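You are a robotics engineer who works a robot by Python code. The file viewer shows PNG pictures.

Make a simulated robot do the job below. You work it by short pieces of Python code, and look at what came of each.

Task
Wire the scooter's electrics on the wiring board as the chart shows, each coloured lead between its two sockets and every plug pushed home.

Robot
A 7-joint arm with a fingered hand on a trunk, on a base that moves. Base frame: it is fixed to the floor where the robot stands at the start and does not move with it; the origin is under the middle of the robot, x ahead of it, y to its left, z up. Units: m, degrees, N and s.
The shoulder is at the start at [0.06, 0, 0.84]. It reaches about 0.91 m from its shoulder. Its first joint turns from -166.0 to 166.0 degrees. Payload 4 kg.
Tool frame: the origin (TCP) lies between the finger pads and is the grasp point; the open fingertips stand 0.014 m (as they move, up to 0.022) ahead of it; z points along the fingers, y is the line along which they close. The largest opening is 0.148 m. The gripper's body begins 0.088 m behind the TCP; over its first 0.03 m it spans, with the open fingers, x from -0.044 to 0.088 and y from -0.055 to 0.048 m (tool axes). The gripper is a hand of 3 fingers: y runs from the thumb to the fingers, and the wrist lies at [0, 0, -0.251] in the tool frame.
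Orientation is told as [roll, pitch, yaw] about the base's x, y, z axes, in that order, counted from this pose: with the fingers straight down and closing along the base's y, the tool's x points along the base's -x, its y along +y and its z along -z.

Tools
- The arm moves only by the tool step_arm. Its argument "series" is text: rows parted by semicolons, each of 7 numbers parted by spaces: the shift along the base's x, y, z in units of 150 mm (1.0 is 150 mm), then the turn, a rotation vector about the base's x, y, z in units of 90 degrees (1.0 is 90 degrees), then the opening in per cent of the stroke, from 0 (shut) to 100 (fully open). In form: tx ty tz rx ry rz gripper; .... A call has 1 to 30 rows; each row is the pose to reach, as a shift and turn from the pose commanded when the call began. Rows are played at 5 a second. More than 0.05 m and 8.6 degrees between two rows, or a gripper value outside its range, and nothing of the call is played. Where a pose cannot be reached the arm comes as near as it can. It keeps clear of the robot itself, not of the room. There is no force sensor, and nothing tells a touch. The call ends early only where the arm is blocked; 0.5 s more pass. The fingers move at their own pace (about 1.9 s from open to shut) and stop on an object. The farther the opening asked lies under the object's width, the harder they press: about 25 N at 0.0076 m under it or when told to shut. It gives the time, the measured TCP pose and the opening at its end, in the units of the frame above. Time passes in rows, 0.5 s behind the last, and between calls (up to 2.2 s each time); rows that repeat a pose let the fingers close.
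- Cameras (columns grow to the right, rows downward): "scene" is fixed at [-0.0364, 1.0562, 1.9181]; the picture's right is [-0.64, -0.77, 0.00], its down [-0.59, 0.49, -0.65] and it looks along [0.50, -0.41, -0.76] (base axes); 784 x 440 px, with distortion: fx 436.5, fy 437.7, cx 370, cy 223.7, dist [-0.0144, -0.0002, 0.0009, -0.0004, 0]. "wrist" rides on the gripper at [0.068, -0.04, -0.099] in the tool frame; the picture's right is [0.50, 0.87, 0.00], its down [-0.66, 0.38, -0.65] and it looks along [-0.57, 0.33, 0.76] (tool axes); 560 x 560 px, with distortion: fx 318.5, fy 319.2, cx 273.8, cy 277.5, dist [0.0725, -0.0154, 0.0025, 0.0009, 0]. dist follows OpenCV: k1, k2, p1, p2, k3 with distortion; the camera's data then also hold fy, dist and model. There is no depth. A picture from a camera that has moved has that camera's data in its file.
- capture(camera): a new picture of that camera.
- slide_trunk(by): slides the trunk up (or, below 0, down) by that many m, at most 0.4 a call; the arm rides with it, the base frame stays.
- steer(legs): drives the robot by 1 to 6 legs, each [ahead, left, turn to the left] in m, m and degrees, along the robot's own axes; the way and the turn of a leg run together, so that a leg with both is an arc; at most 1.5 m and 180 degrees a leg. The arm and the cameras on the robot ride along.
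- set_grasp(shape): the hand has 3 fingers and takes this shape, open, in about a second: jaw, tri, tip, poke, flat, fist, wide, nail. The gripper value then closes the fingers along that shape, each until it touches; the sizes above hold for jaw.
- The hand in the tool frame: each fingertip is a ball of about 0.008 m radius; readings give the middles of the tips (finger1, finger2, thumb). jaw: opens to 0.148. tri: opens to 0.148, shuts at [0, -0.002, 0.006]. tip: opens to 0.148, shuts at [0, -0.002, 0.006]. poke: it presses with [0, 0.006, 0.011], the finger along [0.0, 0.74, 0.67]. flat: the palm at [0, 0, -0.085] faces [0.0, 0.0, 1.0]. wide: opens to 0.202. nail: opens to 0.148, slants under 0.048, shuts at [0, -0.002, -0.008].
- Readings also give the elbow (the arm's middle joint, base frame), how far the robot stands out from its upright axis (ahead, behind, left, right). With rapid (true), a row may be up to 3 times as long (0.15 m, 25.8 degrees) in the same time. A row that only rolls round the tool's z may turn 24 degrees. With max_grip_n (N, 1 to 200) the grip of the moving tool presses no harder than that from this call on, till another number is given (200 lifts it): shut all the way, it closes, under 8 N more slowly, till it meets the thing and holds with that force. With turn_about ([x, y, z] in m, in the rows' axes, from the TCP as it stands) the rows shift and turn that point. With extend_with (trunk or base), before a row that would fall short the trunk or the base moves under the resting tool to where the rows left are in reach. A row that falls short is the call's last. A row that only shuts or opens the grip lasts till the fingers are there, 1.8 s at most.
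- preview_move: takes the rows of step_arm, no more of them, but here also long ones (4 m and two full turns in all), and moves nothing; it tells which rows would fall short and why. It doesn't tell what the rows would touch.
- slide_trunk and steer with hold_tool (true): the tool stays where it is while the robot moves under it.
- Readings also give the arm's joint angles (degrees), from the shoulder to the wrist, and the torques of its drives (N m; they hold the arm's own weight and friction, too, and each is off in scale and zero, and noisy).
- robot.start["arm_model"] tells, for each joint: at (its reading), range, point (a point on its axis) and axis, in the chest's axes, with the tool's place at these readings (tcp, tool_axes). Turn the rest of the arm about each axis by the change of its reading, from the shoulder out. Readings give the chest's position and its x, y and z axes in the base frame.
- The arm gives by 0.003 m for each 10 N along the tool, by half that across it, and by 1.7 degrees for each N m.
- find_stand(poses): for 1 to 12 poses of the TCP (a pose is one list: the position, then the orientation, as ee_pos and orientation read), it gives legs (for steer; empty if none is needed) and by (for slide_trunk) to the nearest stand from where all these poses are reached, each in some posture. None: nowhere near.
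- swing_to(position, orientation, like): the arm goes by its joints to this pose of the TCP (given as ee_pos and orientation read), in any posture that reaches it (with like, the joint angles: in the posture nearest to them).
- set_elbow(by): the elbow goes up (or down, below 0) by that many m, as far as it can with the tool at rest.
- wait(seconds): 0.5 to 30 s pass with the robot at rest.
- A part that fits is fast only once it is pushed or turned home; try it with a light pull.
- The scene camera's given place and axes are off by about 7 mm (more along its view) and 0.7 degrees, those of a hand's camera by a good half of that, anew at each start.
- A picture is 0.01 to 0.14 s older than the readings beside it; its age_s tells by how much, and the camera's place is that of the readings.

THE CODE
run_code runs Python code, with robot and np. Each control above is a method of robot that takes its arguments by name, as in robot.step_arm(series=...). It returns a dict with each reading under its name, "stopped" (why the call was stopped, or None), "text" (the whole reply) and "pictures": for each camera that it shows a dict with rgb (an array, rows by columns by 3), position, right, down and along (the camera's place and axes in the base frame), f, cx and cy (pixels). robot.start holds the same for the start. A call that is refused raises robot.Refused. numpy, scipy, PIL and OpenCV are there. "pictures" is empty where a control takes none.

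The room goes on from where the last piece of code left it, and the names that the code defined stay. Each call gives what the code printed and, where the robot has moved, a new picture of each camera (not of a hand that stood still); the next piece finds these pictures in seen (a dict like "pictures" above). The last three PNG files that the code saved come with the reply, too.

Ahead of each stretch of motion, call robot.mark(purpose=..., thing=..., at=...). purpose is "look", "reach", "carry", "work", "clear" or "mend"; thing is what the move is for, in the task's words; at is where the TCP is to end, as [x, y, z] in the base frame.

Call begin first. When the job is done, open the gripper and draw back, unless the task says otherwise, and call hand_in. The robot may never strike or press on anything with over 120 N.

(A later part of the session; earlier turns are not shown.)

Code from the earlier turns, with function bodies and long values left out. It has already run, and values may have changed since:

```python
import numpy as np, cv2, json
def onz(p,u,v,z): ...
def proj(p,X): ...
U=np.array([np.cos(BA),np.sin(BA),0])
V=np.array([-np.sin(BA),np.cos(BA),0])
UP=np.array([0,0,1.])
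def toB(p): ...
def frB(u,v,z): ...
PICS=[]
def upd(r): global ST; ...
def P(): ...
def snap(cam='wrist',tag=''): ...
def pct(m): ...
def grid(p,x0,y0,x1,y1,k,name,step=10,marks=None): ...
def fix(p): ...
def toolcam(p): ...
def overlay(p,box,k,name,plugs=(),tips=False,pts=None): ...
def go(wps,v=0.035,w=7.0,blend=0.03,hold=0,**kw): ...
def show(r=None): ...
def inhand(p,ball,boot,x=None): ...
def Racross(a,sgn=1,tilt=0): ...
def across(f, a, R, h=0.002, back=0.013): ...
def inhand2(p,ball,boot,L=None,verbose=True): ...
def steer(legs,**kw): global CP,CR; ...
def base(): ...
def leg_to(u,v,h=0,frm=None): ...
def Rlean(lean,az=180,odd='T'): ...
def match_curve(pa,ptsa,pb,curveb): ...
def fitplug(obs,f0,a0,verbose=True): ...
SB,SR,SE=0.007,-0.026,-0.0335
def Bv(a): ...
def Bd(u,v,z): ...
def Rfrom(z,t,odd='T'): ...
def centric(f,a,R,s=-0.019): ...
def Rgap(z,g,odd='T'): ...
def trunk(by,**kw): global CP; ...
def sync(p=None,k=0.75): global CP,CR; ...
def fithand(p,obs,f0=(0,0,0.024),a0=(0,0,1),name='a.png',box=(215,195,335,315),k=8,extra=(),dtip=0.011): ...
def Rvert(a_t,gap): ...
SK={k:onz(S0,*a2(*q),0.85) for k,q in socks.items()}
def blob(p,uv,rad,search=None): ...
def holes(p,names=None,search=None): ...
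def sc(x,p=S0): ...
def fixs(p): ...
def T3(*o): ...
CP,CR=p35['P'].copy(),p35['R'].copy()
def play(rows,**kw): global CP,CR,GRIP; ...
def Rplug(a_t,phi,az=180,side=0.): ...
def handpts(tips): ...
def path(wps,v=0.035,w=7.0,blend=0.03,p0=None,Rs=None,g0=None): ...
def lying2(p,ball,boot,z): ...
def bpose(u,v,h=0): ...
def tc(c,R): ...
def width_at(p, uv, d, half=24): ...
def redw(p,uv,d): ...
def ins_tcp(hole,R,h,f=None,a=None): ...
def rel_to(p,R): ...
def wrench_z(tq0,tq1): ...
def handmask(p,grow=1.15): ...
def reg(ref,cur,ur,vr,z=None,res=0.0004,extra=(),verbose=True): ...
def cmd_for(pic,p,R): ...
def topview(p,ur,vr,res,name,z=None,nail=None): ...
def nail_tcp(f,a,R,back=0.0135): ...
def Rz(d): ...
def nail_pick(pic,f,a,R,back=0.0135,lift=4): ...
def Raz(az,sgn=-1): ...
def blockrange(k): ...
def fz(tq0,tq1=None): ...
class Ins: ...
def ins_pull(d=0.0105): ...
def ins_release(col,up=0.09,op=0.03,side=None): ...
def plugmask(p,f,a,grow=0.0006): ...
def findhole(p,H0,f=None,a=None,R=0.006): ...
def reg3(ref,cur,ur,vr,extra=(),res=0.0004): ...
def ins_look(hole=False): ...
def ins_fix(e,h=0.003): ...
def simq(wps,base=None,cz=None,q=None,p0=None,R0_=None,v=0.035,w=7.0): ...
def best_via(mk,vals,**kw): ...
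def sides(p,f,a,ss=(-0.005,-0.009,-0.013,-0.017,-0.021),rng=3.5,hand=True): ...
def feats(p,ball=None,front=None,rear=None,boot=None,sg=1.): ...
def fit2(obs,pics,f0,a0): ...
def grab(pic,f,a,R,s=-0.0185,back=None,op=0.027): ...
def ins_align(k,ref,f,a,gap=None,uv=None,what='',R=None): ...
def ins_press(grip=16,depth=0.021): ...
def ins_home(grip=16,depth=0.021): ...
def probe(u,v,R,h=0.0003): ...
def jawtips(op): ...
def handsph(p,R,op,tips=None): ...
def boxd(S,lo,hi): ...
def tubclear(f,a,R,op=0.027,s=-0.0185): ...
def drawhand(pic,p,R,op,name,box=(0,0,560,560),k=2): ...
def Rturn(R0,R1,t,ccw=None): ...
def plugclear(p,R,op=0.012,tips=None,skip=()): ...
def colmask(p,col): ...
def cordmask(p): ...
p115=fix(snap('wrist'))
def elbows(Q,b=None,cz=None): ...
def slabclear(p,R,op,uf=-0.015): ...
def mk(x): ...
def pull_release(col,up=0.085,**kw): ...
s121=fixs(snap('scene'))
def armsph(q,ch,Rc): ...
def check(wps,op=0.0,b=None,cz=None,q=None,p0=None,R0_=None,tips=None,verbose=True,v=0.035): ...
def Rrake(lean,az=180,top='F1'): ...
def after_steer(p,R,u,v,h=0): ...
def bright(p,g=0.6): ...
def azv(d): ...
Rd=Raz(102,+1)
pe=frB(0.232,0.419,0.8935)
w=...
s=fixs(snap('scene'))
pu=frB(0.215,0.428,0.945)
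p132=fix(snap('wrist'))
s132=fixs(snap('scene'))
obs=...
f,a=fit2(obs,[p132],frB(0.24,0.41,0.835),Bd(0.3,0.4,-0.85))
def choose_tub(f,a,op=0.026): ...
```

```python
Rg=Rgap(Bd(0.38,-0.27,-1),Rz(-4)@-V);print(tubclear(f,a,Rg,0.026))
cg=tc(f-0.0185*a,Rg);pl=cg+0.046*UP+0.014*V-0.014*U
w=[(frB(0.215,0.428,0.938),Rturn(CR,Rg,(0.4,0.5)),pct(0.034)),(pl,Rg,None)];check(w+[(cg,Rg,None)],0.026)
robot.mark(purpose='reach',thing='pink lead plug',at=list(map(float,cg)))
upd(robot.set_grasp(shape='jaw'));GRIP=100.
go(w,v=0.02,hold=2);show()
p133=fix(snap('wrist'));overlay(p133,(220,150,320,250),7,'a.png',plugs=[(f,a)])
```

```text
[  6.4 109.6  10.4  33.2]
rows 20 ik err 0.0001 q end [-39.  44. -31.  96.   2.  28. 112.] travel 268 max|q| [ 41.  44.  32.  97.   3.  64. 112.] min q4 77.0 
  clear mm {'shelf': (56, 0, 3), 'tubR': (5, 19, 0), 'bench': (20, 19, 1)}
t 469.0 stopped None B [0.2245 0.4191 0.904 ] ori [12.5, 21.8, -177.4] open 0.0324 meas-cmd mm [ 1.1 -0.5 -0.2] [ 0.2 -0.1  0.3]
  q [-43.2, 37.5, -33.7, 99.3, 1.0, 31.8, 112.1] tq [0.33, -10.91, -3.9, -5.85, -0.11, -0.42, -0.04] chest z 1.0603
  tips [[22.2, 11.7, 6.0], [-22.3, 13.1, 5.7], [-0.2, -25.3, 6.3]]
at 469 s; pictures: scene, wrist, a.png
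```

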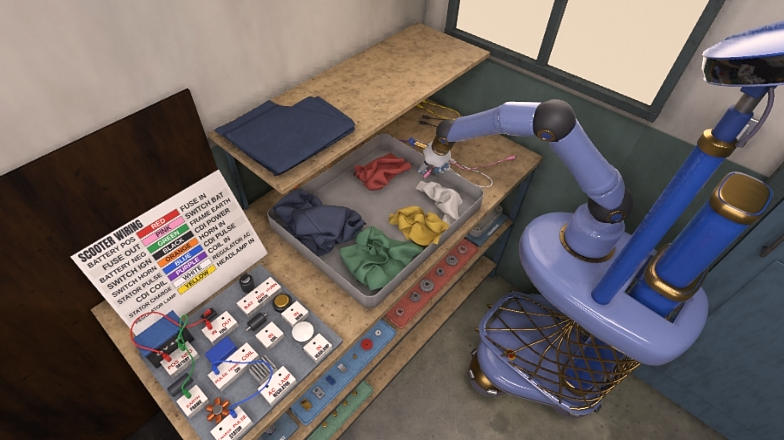

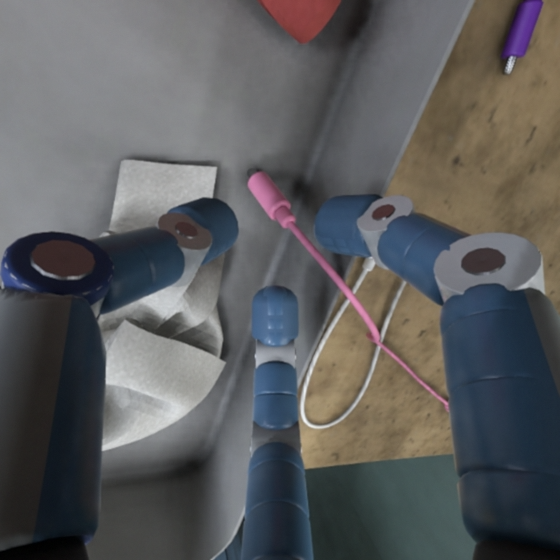

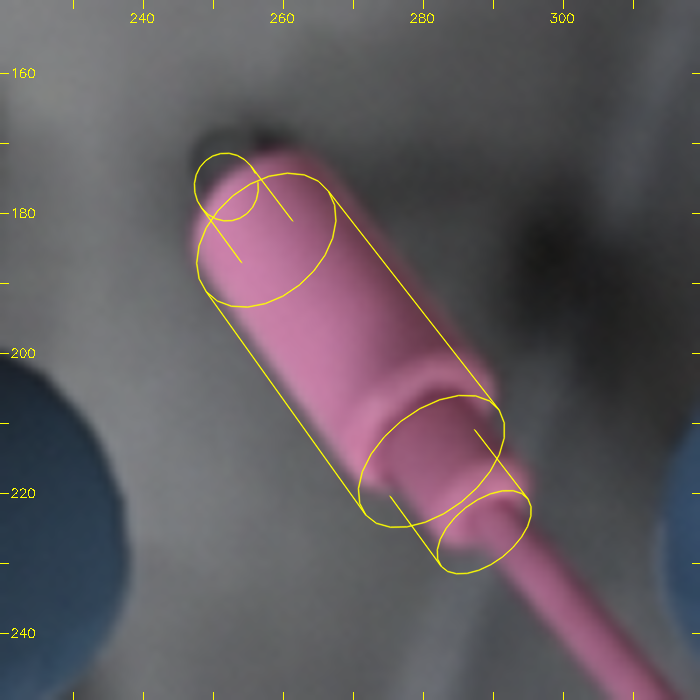

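```python
obs=feats(p132,ball=(295.3,202),front=(291,205.5),rear=(273.5,222.5),boot=(267.3,228.7),sg=1.5)+feats(p133,ball=(251.8,172.7),front=(257,180.3),rear=(280,210.3),boot=(288.5,221.5),sg=0.7)
f,a=fit2(obs,[p133],f,a);print(tubclear(f,a,Rg,0.026))
p134=grab(p133,f,a,Rg,back=0.02*UP+0.009*V-0.004*U,op=0.027)
p135=fix(snap('wrist'));grid(p135,215,195,335,315,7,'a.png')
```

```text
widths [23.5 23.8 20.5 24.3 21.2]
res [ 0.7 -0.4  0.5  0.   0.6 -0.1  1.  -0.7 -0.3  0.   0.4  0.1  1.1  1.4 -0.5 -0.7 -1.5 -0.1 -1.6 -0.1] sd mm [0.2 0.5 1.1] deg [0.6 0.9]
front [0.2477 0.4098 0.8333] axis [ 0.3573  0.3311 -0.8733] grasp pt [0.2409 0.4035 0.8499]
[  5.3 108.4  10.4  33.5]
centre error (tool mm) [-0.  -0.3  1.1]
t 472.1 stopped None B [0.2379 0.4053 0.8558] ori [12.5, 21.8, -177.8] open 0.0126 meas-cmd mm [-0.3 -0.9  0.6] [ 0.4 -0.2  0.2]
  q [-39.0, 43.8, -31.0, 97.7, 3.3, 26.8, 110.8] tq [0.33, -11.6, -4.21, -5.76, -0.07, -0.48, 0.01] chest z 1.0603
  tips [[11.4, 5.9, 4.7], [-10.1, 4.8, 4.8], [-0.2, -13.0, 4.9]]
at 472 s; pictures: scene, wrist, b.png, a.png
```

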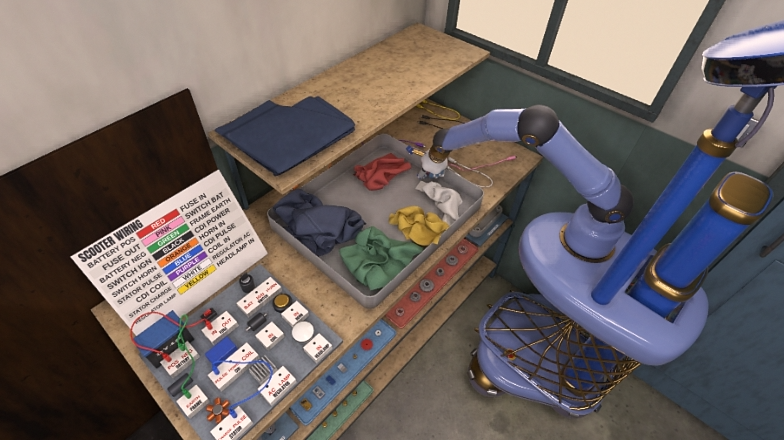

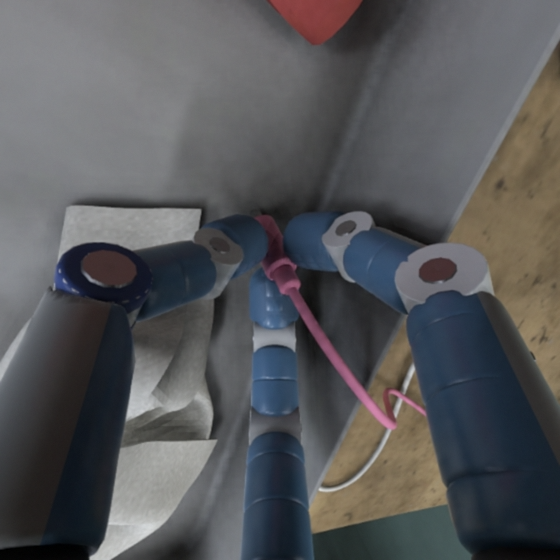

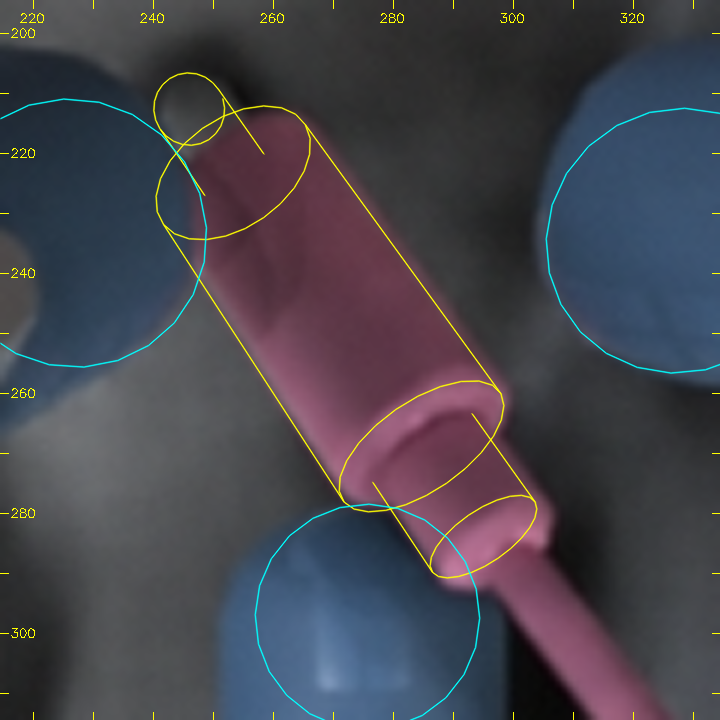

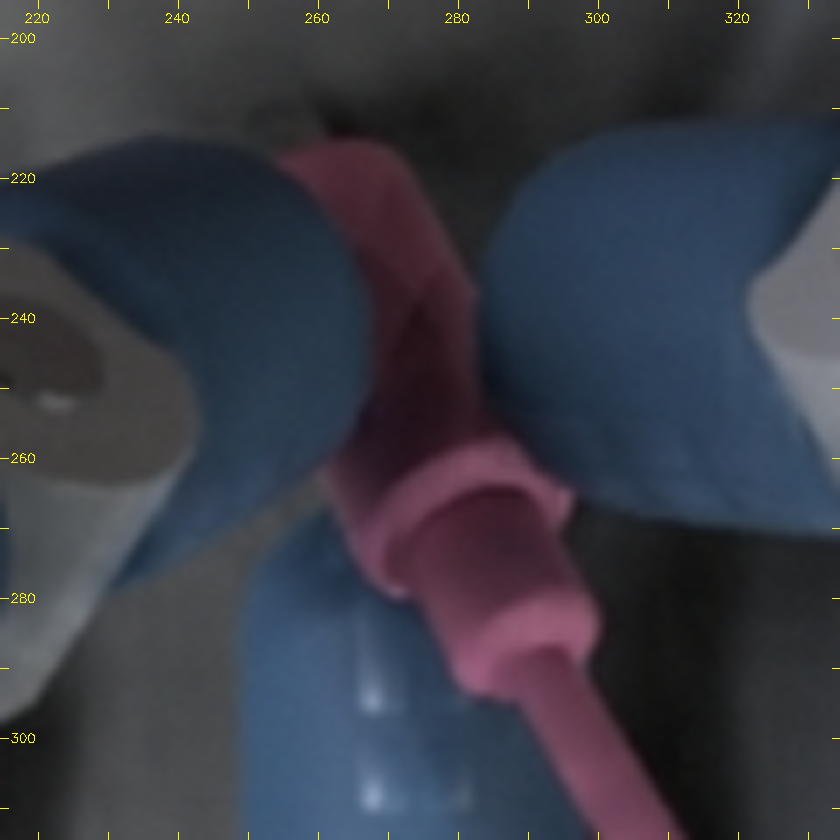

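```python
sync(p135)
Rt=Rgap(Bd(.2,-.3,-1),-V)
w=[(CP+0.045*UP+0.006*V-0.014*U,None,None),(frB(0.17,0.31,1.01),Rt,None),(frB(0.11,0.20,1.14),Rt,None),(frB(0.07,0.17,1.255),Rt,None),(frB(0.0,0.25,1.27),Rt,None)]
Q,e,m=check(w,0.012)
ae=np.array([0.08,-0.36,0.93]);ae/=np.linalg.norm(ae);fe=np.array([0.002,-0.0055,0.025])
for bu,bv in ((-0.41,1.24),(-0.42,1.22)):
    pb,Rb,bb=after_steer(w[-1][0],Rt,bu,bv);print(toB(pb))
    Ri=Rvert(ae,-90);ph=ins_tcp(SK['SW_BAT'],Ri,0.022,fe,ae)
    w2=[(frB(-0.045,1.20,1.12),Rturn(Rb,Ri,0.5),None),(frB(0.07,1.205,1.02),Ri,None),(ph+0.025*UP-0.04*U+0.005*V,Ri,None),(ph,Ri,None),(ph-0.035*UP,Ri,None)]
    check(w2,0.012,b=bb,q=Q[-1],p0=pb,R0_=Rb)
```

```text
rows 20 ik err 0.0002 q end [-38. -13. -29.  88. -24.  94.  95.] travel 288 max|q| [ 41.  44.  43. 100.  24.  94. 111.] min q4 80.0 
  clear mm {'tubR': (9, 0, 1), 'bench': (29, 0, 1)}
[-0.0227  1.163   1.27  ]
rows 19 ik err 0.0002 q end [ -9.  69. -25.  36.   2.  82.  90.] travel 337 max|q| [ 38.  69.  32. 113.  25.  94. 108.] min q4 35.0 
  clear mm {'bench': (43, 18, 2)}
[-0.0327  1.143   1.27  ]
rows 19 ik err 0.0002 q end [ -8.  75. -23.  22.   2.  89.  92.] travel 359 max|q| [ 39.  75.  30. 111.  25.  94. 109.] min q4 21.0 
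  clear mm {'bench': (43, 18, 2)}
at 472 s; pictures: none, as the robot has not moved
```

```python
robot.mark(purpose='carry',thing='pink lead to SWITCH BAT',at=list(map(float,SK['SW_BAT']+0.045*UP)))
go(w,v=0.03,blend=0.03,hold=1);show()
p136=fix(snap('wrist'));s=fixs(snap('scene'));grid(s,420,30,600,220,5,'b.png')
```

```text
t 477.2 stopped None B [-0.0005  0.2503  1.2701] ori [16.7, 11.5, -173.3] open 0.0125 meas-cmd mm [-0.5  0.3  0.1] [-0.3 -0.2  0.2]
  q [-32.4, -13.9, -25.4, 89.1, -23.7, 93.0, 93.5] tq [0.34, -2.1, 0.72, -7.04, -0.13, -0.21, -0.04] chest z 1.0603
  tips [[11.4, 5.9, 4.7], [-10.3, 6.2, 4.8], [0.2, -12.5, 5.0]]
at 477 s; pictures: scene, wrist, b.png
```

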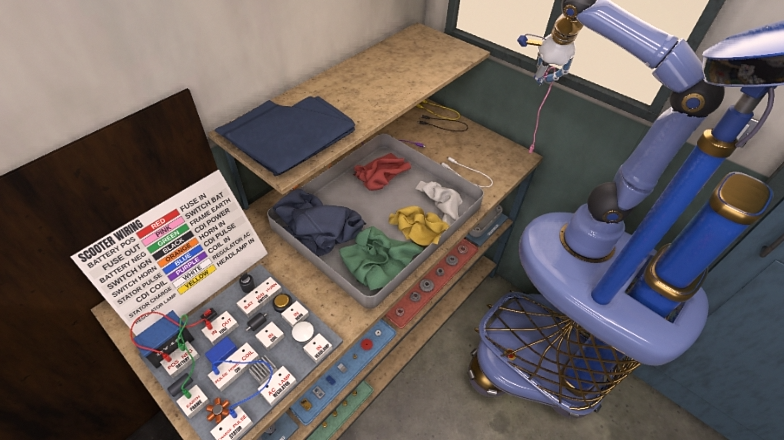

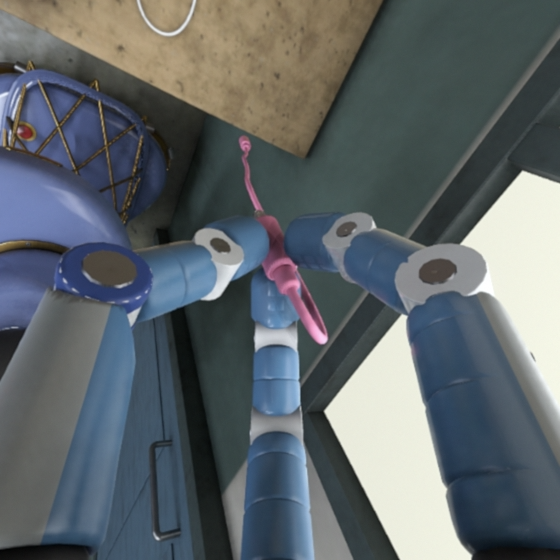

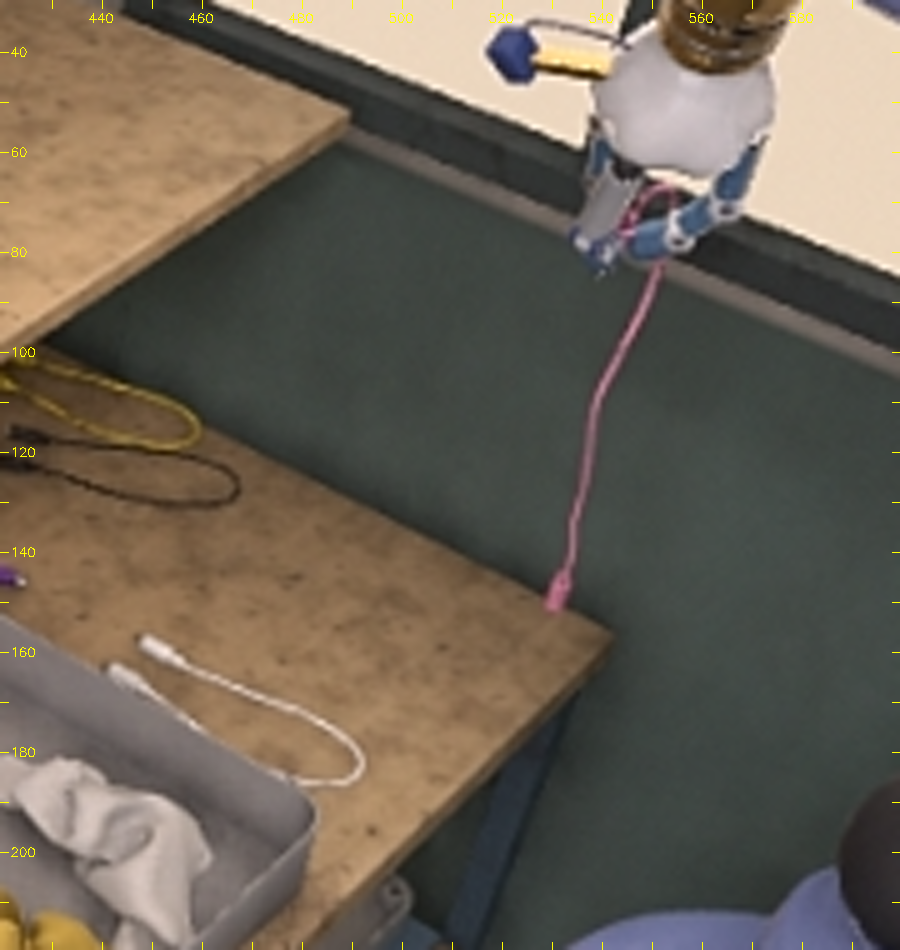

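```python
x,e=T3((p136,244,144),(s,531,148));print(x,e,x-toB(P()))
if x[2]>0.925:
    steer([leg_to(-0.392,1.24,0)]);print(base());show()
    p137=fix(snap('wrist'));s137=fixs(snap('scene'));grid(p137,215,195,335,315,7,'a.png')
```

```text
[-0.0057  0.1632  0.962 ] 0.1 [-0.0052 -0.0871 -0.3081]
[-0.3921  1.2539 -1.1   ]
t 486.0 stopped None B [-0.0086  1.1611  1.271 ] ori [16.5, 11.6, -173.2] open 0.0111 meas-cmd mm [-0.3  1.3  0.8] [-0.1 -0.3  0.1]
  q [-32.3, -13.8, -25.6, 88.9, -23.5, 93.1, 93.3] tq [0.35, -2.48, 1.16, -6.83, -0.1, -0.38, -0.05] chest z 1.0605
  tips [[10.6, 4.6, 5.2], [-11.9, 4.4, 5.4], [0.2, -12.5, 5.0]]
at 486 s; pictures: scene, wrist, a.png
```

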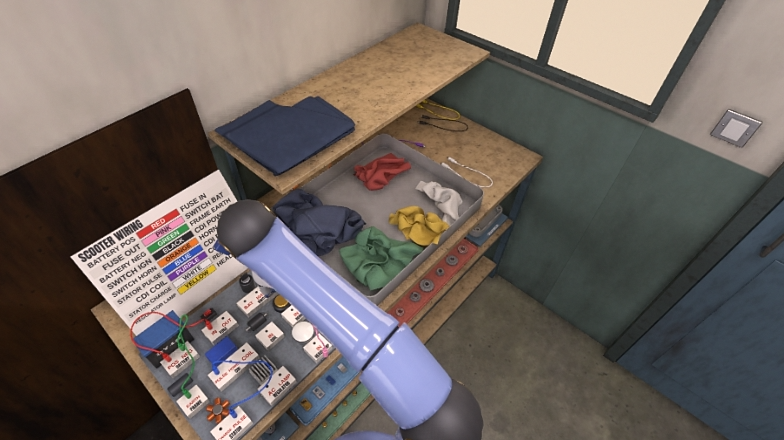

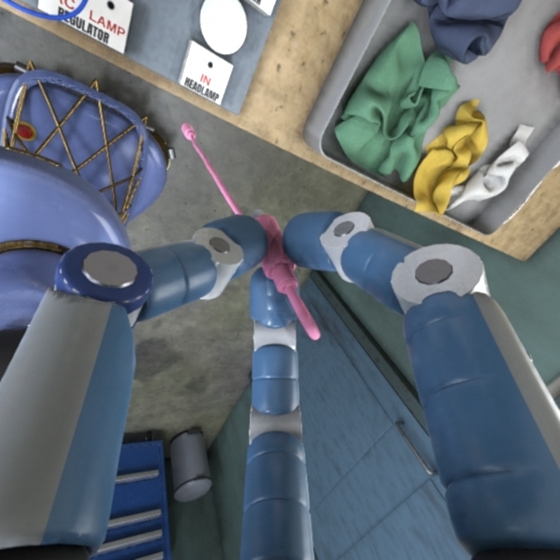

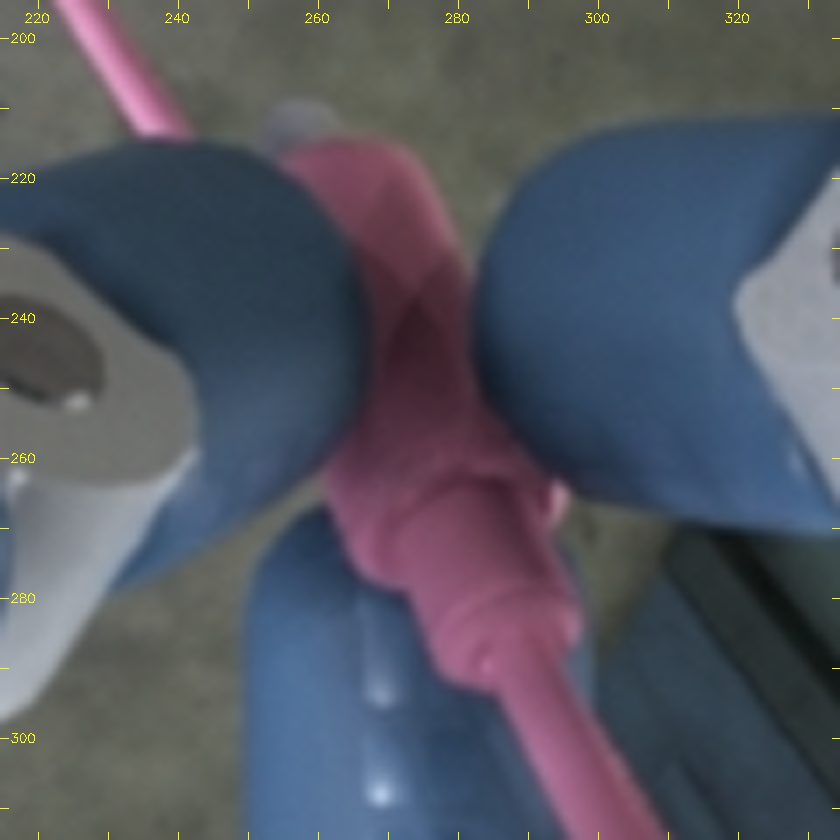

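```python
fh,ah=fithand(p137,[(SB,257.3,214.3,0.7),(0.,263,224.5,1),(SR,279.5,267.5,0.8),(SE,287,285,0.8),('w',SR,32.5,1)],fe,ae,dtip=0.012)
grid(s137,290,320,350,380,12,'b.png')
for z in (0.93,0.95,0.97): print(toB(onz(p137,188,131,z)).round(3),proj(s137,onz(p137,188,131,z)).round(1))
```

```text
res [ 0.5 -0.2 -1.1 -0.   0.9  1.7 -0.7 -1.3 -0.6 -0.5  0.2  0.2  0. ] sd mm [0.4 0.3 0.6] deg [0.8 0.5]
f [-0.2 -6.7 24.9] a [ 0.007 -0.336  0.942] theta 19.6 tips along [-22.2 -22.1 -16.8] dist [11.7 12.2 12.2]
[-0.032  1.134  0.93 ] [[326.6 354.3]]
[-0.029  1.138  0.95 ] [[323.8 351.1]]
[-0.025  1.142  0.97 ] [[320.8 347.7]]
at 486 s; pictures: a.png, b.png
```

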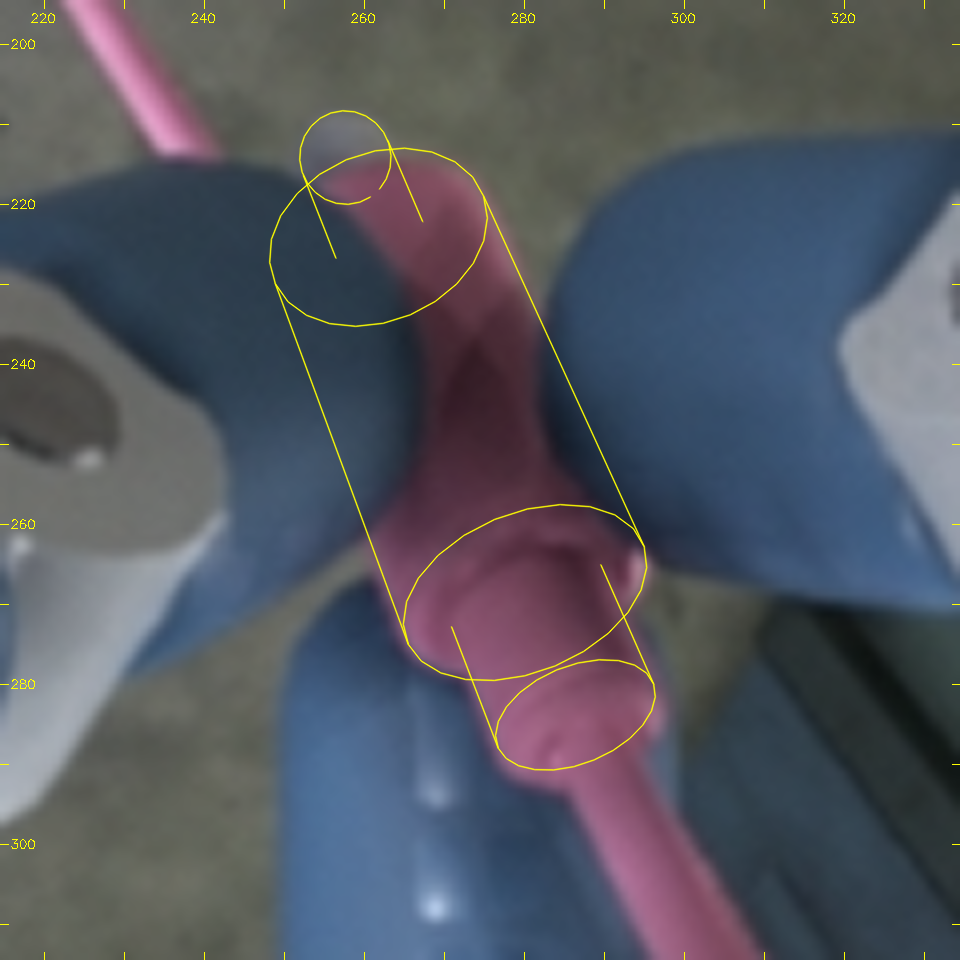

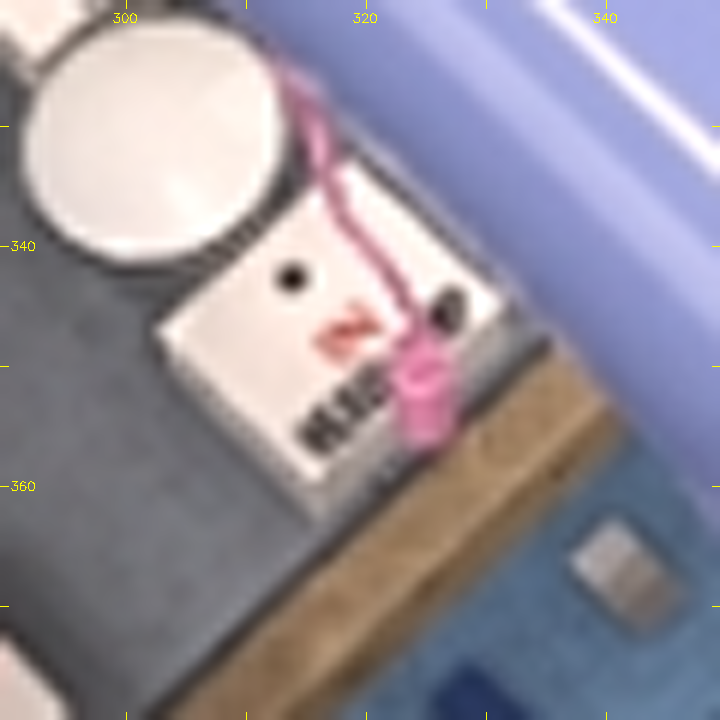

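```python
grid(p115,470,150,560,250,9,'a.png');grid(s121,232,265,272,305,22,'b.png',step=2)
def best_views(X,n=8):
    o=[]
    for i,p in enumerate(PICS):
        if p['cam']!='wrist': continue
        d=(X-p['position'])@p['along'];q=proj(p,X)[0]
        if d>0.05 and 30<q[0]<530 and 30<q[1]<530 and not handmask(p)[int(q[1]),int(q[0])]: o.append((round(d,3),i,q.round(0).tolist(),toB(p['position']).round(2).tolist()))
    return sorted(o)[:n]
for o in best_views(frB(0.31,1.13,0.89),30): print(o)
```

```text
(np.float64(0.2), 56, [318.0, 454.0], [0.19, 0.95, 0.97])
(np.float64(0.278), 155, [173.0, 464.0], [0.2, 1.43, 0.96])
(np.float64(0.278), 156, [175.0, 465.0], [0.2, 1.43, 0.96])
(np.float64(0.279), 154, [175.0, 463.0], [0.2, 1.43, 0.96])
(np.float64(0.281), 153, [177.0, 462.0], [0.2, 1.43, 0.96])
(np.float64(0.282), 152, [174.0, 456.0], [0.2, 1.43, 0.97])
(np.float64(0.289), 151, [177.0, 446.0], [0.19, 1.43, 0.98])
(np.float64(0.298), 116, [162.0, 488.0], [0.18, 1.47, 0.95])
(np.float64(0.298), 117, [163.0, 489.0], [0.18, 1.47, 0.94])
(np.float64(0.303), 149, [178.0, 417.0], [0.19, 1.43, 1.0])
(np.float64(0.354), 157, [201.0, 362.0], [0.16, 1.43, 1.05])
(np.float64(0.379), 119, [186.0, 381.0], [0.13, 1.47, 1.04])
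(np.float64(0.464), 45, [348.0, 89.0], [0.07, 1.18, 1.38])
(np.float64(0.486), 148, [363.0, 373.0], [-0.1, 1.42, 1.03])
(np.float64(0.505), 52, [154.0, 202.0], [0.06, 0.95, 1.34])
at 486 s; pictures: a.png, b.png
```

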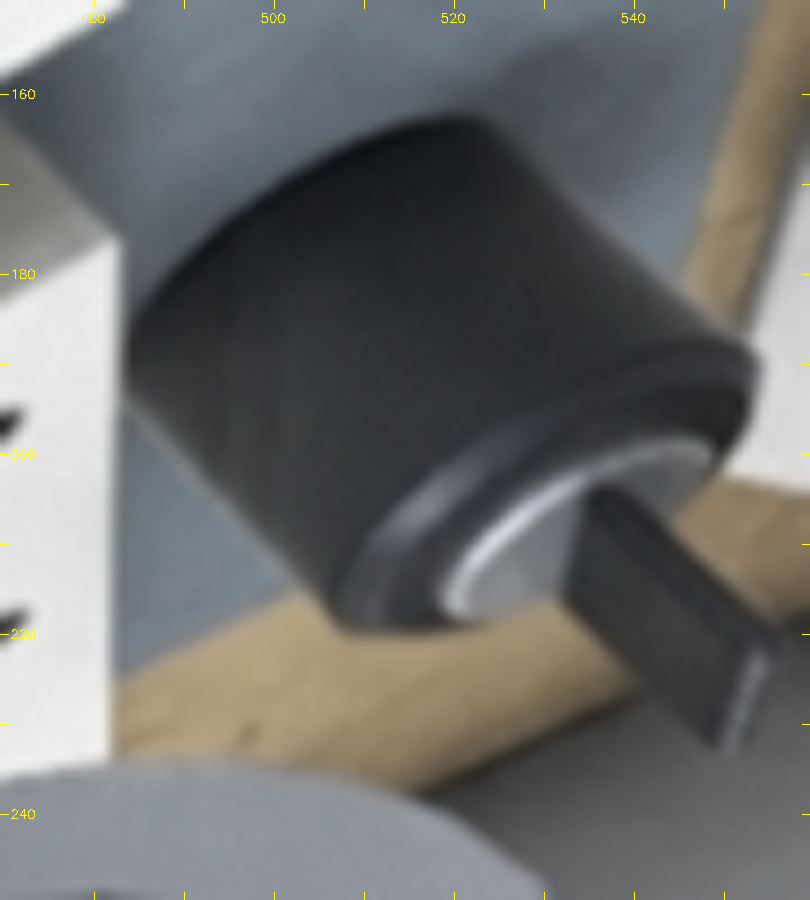

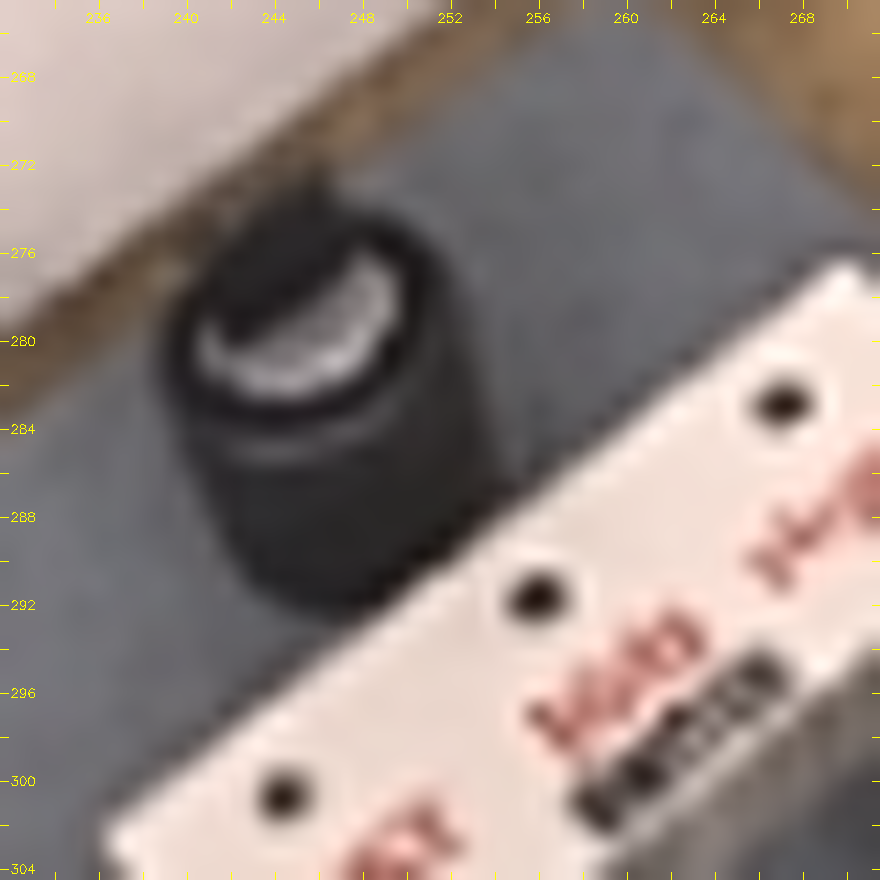

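```python
print('disc',T3((p115,534,208.5),(s121,245,279)),'key top',T3((p115,553,227),(s121,243.5,274.8)))
KEY=np.array([0.3285,1.131])
def keyclear(p,R,op):
    S=handsph(p,R,op);r=np.hypot(S[:,0]-KEY[0],S[:,1]-KEY[1])
    d1=np.hypot(np.maximum(r-0.02,0),np.maximum(S[:,2]-0.878,0))-S[:,3];d2=boxd(S,(KEY[0]-0.003,KEY[1]-0.013,0.8),(KEY[0]+0.003,KEY[1]+0.013,0.90))
    return round(1e3*min(d1.min(),d2.min()))
for g in (-90,-105,-120):
    Ri=Rvert(ah,g);pp=ins_tcp(SK['SW_BAT'],Ri,-0.012,fh,ah);print(g,keyclear(pp,Ri,0.03),plugclear(pp,Ri,0.03))
k='SW_BAT';Ri=Rvert(ah,-108);ph=ins_tcp(SK[k],Ri,0.017,fh,ah)
def mk(x): return [(frB(-0.03,1.20+x[0],1.115),Rturn(CR,Ri,x[1]),None),(frB(0.07,1.205,1.015),Rturn(CR,Ri,0.9),None),(ph+0.022*UP-0.05*U+0.005*V,Ri,None),(ph,Ri,None)]
x=best_via(mk,[(a_,b_) for a_ in (0,0.015) for b_ in (0,0.4,0.8)]);Q,e,m=check(mk(x)+[(ph-0.035*UP,Ri,None)],0.012)
```

```text
disc (array([0.3224, 1.1299, 0.8776]), 1.0) key top (array([0.3214, 1.1301, 0.901 ]), 1.7)
-90 12 {'FUSE_IN': 27, 'BAT_POS': 150, 'EARTH': 199, 'BAT_NEG': 111, 'CDI_PULSE': 137, 'ST_PULSE': 242, 'top': 1}
-105 10 {'FUSE_IN': 32, 'BAT_POS': 153, 'EARTH': 206, 'BAT_NEG': 115, 'CDI_PULSE': 147, 'ST_PULSE': 251, 'top': 1}
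-120 13 {'FUSE_IN': 45, 'BAT_POS': 162, 'EARTH': 214, 'BAT_NEG': 124, 'CDI_PULSE': 153, 'ST_PULSE': 247, 'top': 1}
305 ((0, 0.8), array([ -8.,  63., -21.,  41.,   0.,  83., 104.]), np.float64(0.0))
309 ((0.015, 0.8), array([ -8.,  63., -21.,  41.,  -0.,  83., 104.]), np.float64(0.0))
316 ((0, 0.4), array([ -8.,  63., -22.,  41.,   1.,  83., 104.]), np.float64(0.0))
rows 19 ik err 0.0002 q end [ -9.  65. -21.  44.   0.  78. 105.] travel 304 max|q| [ 32.  65.  26. 111.  24.  93. 116.] min q4 43.0 
  clear mm {'bench': (38, 18, 2)}
at 486 s; pictures: none, as the robot has not moved
```

```python
KEY=np.array([0.322,1.130]);Ri=Rvert(ah,-112);ph=ins_tcp(SK[k],Ri,0.017,fh,ah);print(keyclear(ins_tcp(SK[k],Ri,-0.012,fh,ah),Ri,0.03))
go(mk(x),v=0.026,blend=0.025,hold=2);show()
p138=fix(snap('wrist'));s138=fixs(snap('scene'));overlay(toolcam(p138),(215,185,335,315),7,'a.png',plugs=[(fh,ah)]);grid(s138,200,260,380,420,5,'b.png')
```

```text
6
t 491.2 stopped None B [0.2769 1.1729 0.911 ] ori [20.0, -0.2, 164.6] open 0.011 meas-cmd mm [-0.7  1.4 -1. ] [-0.4 -0.1  0.4]
  q [-8.4, 63.4, -20.6, 40.6, -0.5, 84.2, 108.3] tq [-0.21, -15.16, -2.58, -6.58, -0.23, 0.01, 0.01] chest z 1.059
  tips [[9.8, 5.2, 4.4], [-10.1, 4.8, 5.3], [0.2, -12.5, 5.0]]
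at 491 s; pictures: scene, wrist, a.png, b.png
```

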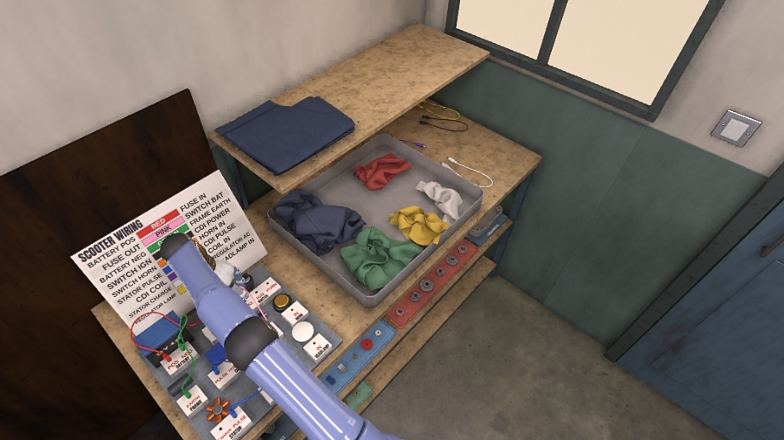

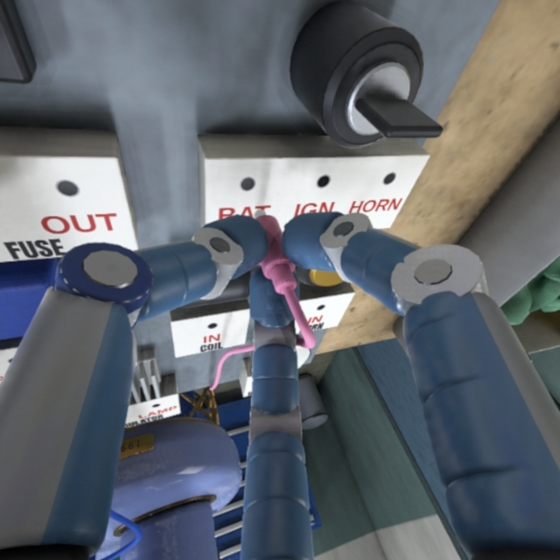

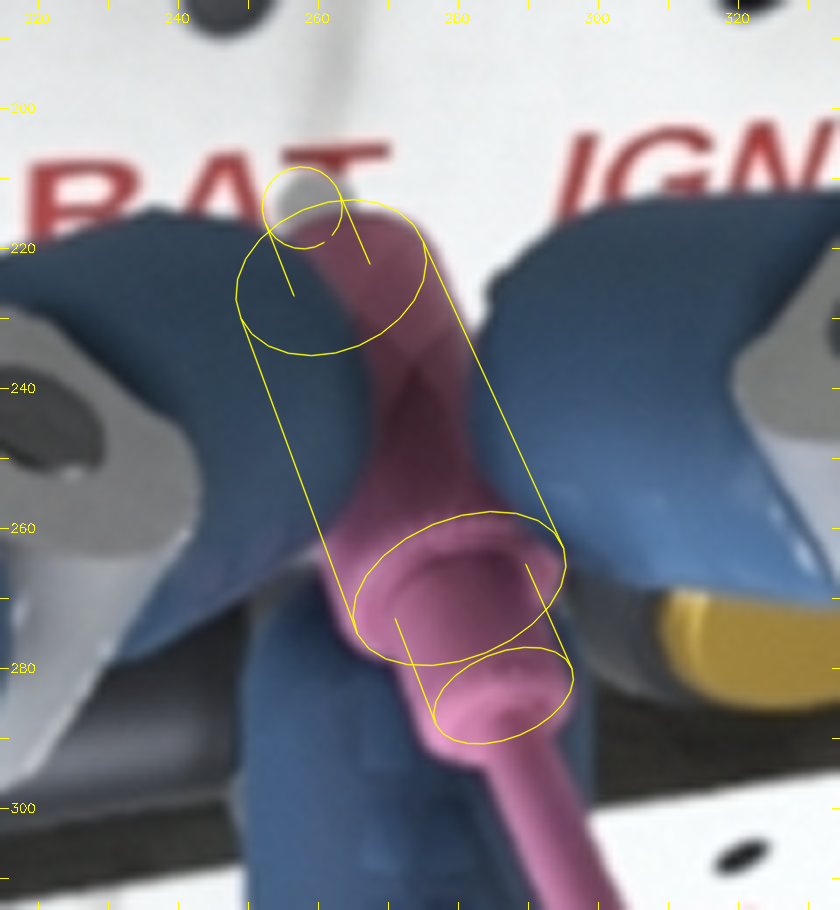

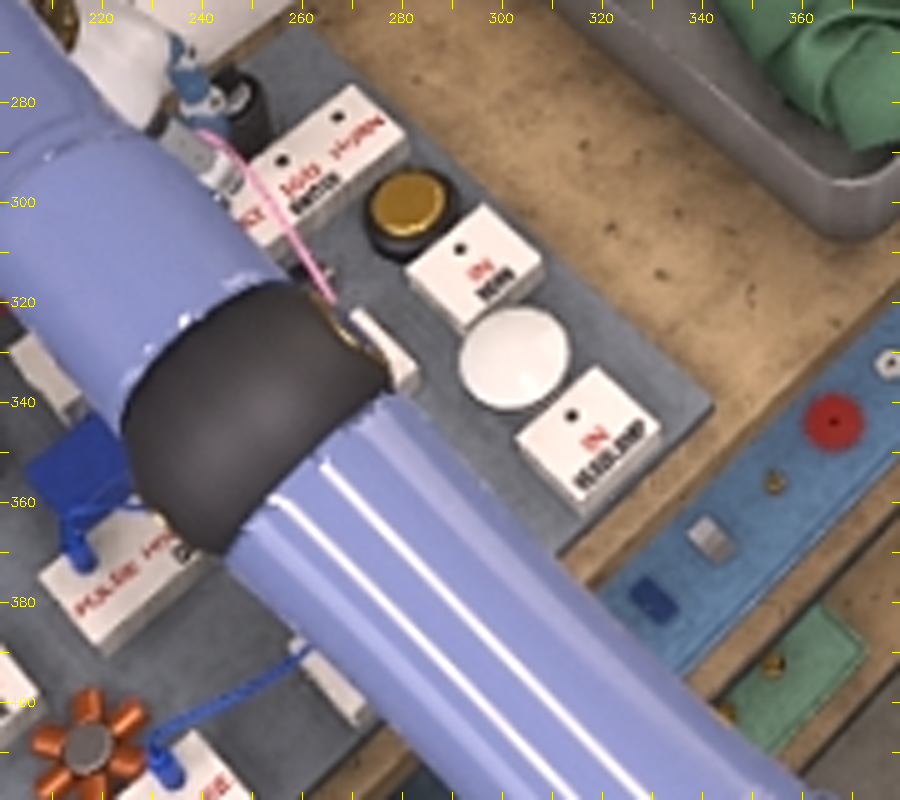

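```python
fh,ah=fithand(p138,[(SB,259.5,214.3,0.7),(0.,264.3,224.5,1),(SR,278.5,268.5,0.8),(SE,285.3,286.5,0.8),('w',SR,32.5,1)],fh,ah,dtip=0.012,name='b.png')
ins_align('SW_BAT',p138,fh,ah,gap=-112,what='pink plug into SWITCH BAT')
```

```text
res [ 0.3 -0.3 -0.9  0.1  0.9  1.8 -0.8 -1.4 -0.2 -0.4  0.2  0.2 -0.7] sd mm [0.4 0.3 0.6] deg [0.8 0.5]
f [ 0.7 -6.4 23.7] a [ 0.027 -0.299  0.954] theta 17.5 tips along [-21.7 -21.2 -16.1] dist [11.1 11.4 11.4]
hole corr 0.99
hole [0.2789 1.171  0.8598] was [0.2762 1.1698 0.8598]
  hole seen [ 1.  -0.6  0. ] corr 0.99
tip-hole mm [0.8 0.8 5.5] axis [-0.  0. -1.]
t 492.3 stopped None B [0.2805 1.1728 0.899 ] ori [17.4, -1.5, 163.9] open 0.011 meas-cmd mm [0.6 2.3 0. ] [-0.4 -0.2  0.4]
  q [-6.4, 65.4, -19.2, 37.7, 1.4, 85.2, 107.8] tq [0.0, -15.41, -2.0, -6.53, -0.16, 0.04, 0.01] chest z 1.059
  tips [[9.8, 5.2, 4.4], [-10.1, 4.8, 5.3], [0.2, -12.5, 5.0]]
at 492 s; pictures: scene, wrist, b.png, a.png
```

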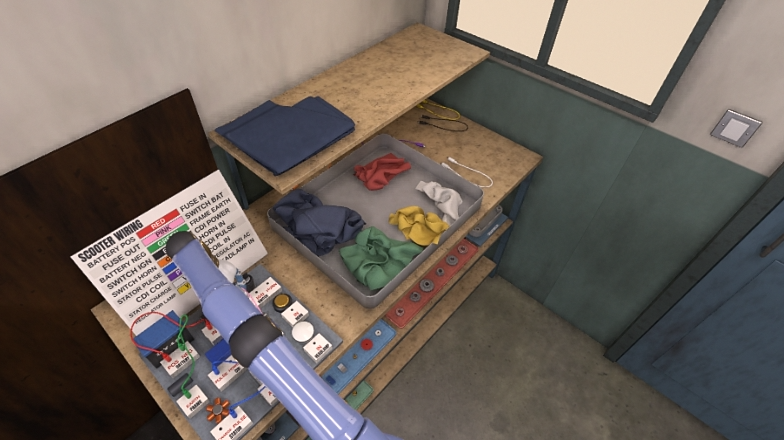

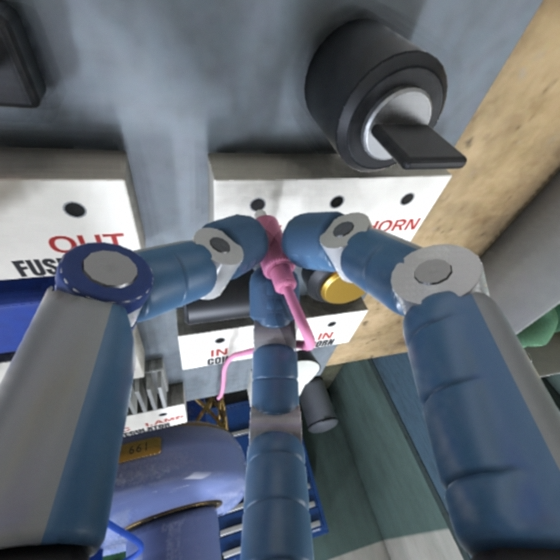

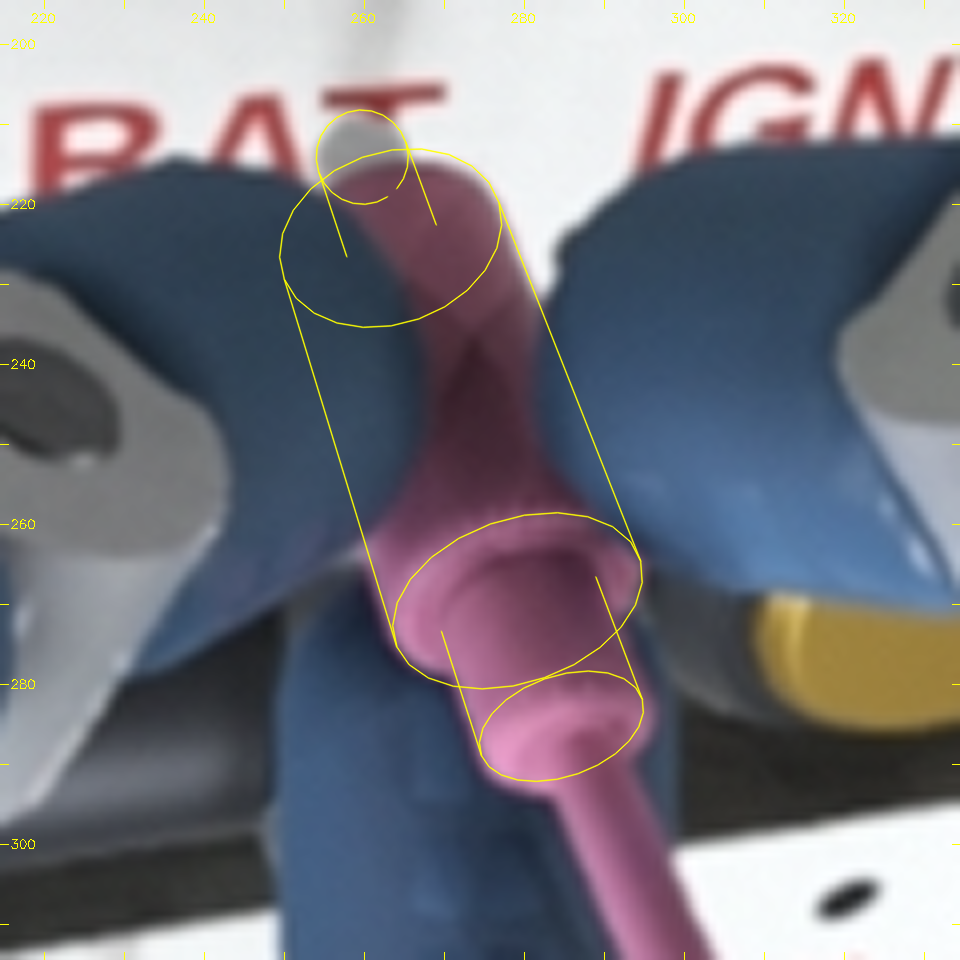

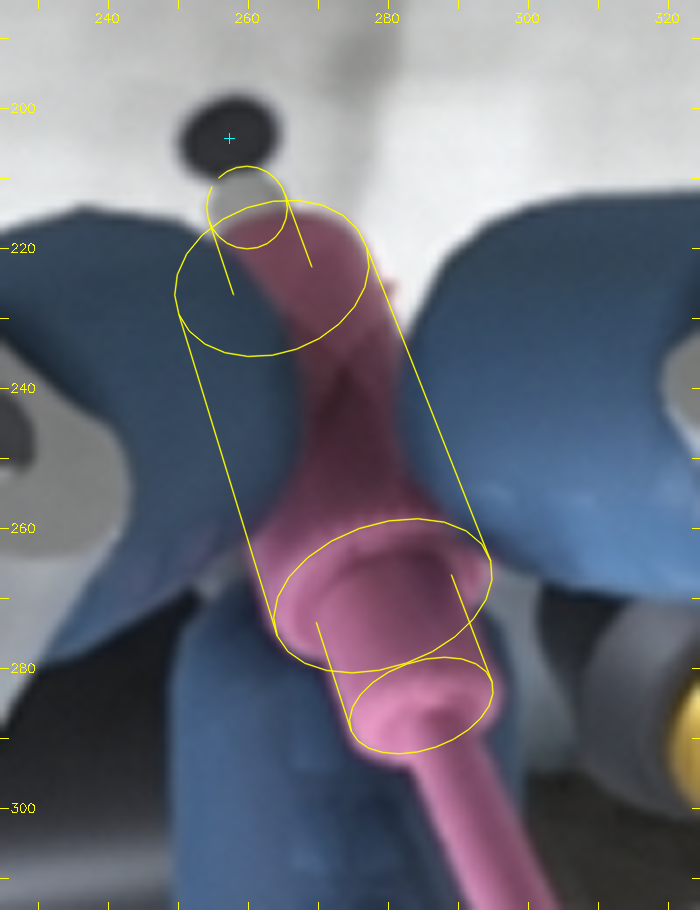

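```python
ins_press()
```

```text
reg [ 0.2  0.9 -0.3] score 0.74 TCP [0.279  1.1718 0.8891]
tip-hole mm [-0.3 -0.1 -4.8] axis [-0.    -0.001 -1.   ]
half in, F 3.0 shift [-0.  0.  0.]
t 495.0 stopped None B [0.278  1.1727 0.8805] ori [17.3, -1.2, 164.0] open 0.012 meas-cmd mm [-1.6  2.   8. ] [-0.4 -0.5  0.4]
  q [-6.7, 66.1, -19.2, 40.1, 1.5, 82.0, 108.3] tq [0.79, -8.05, -0.15, -0.79, 0.46, -0.5, 0.01] chest z 1.06
  tips [[10.2, 6.3, 5.4], [-10.4, 6.5, 4.9], [-0.2, -9.8, 4.4]]
  reg [ 0.   0.5 -0.5] score 0.57 TCP [0.2787 1.1725 0.88  ]
tip-hole mm [ -0.4   0.5 -13.9] axis [ 0.005 -0.001 -1.   ]
pressed, F 13.8
at 495 s; pictures: scene, wrist, b.png, a.png
```

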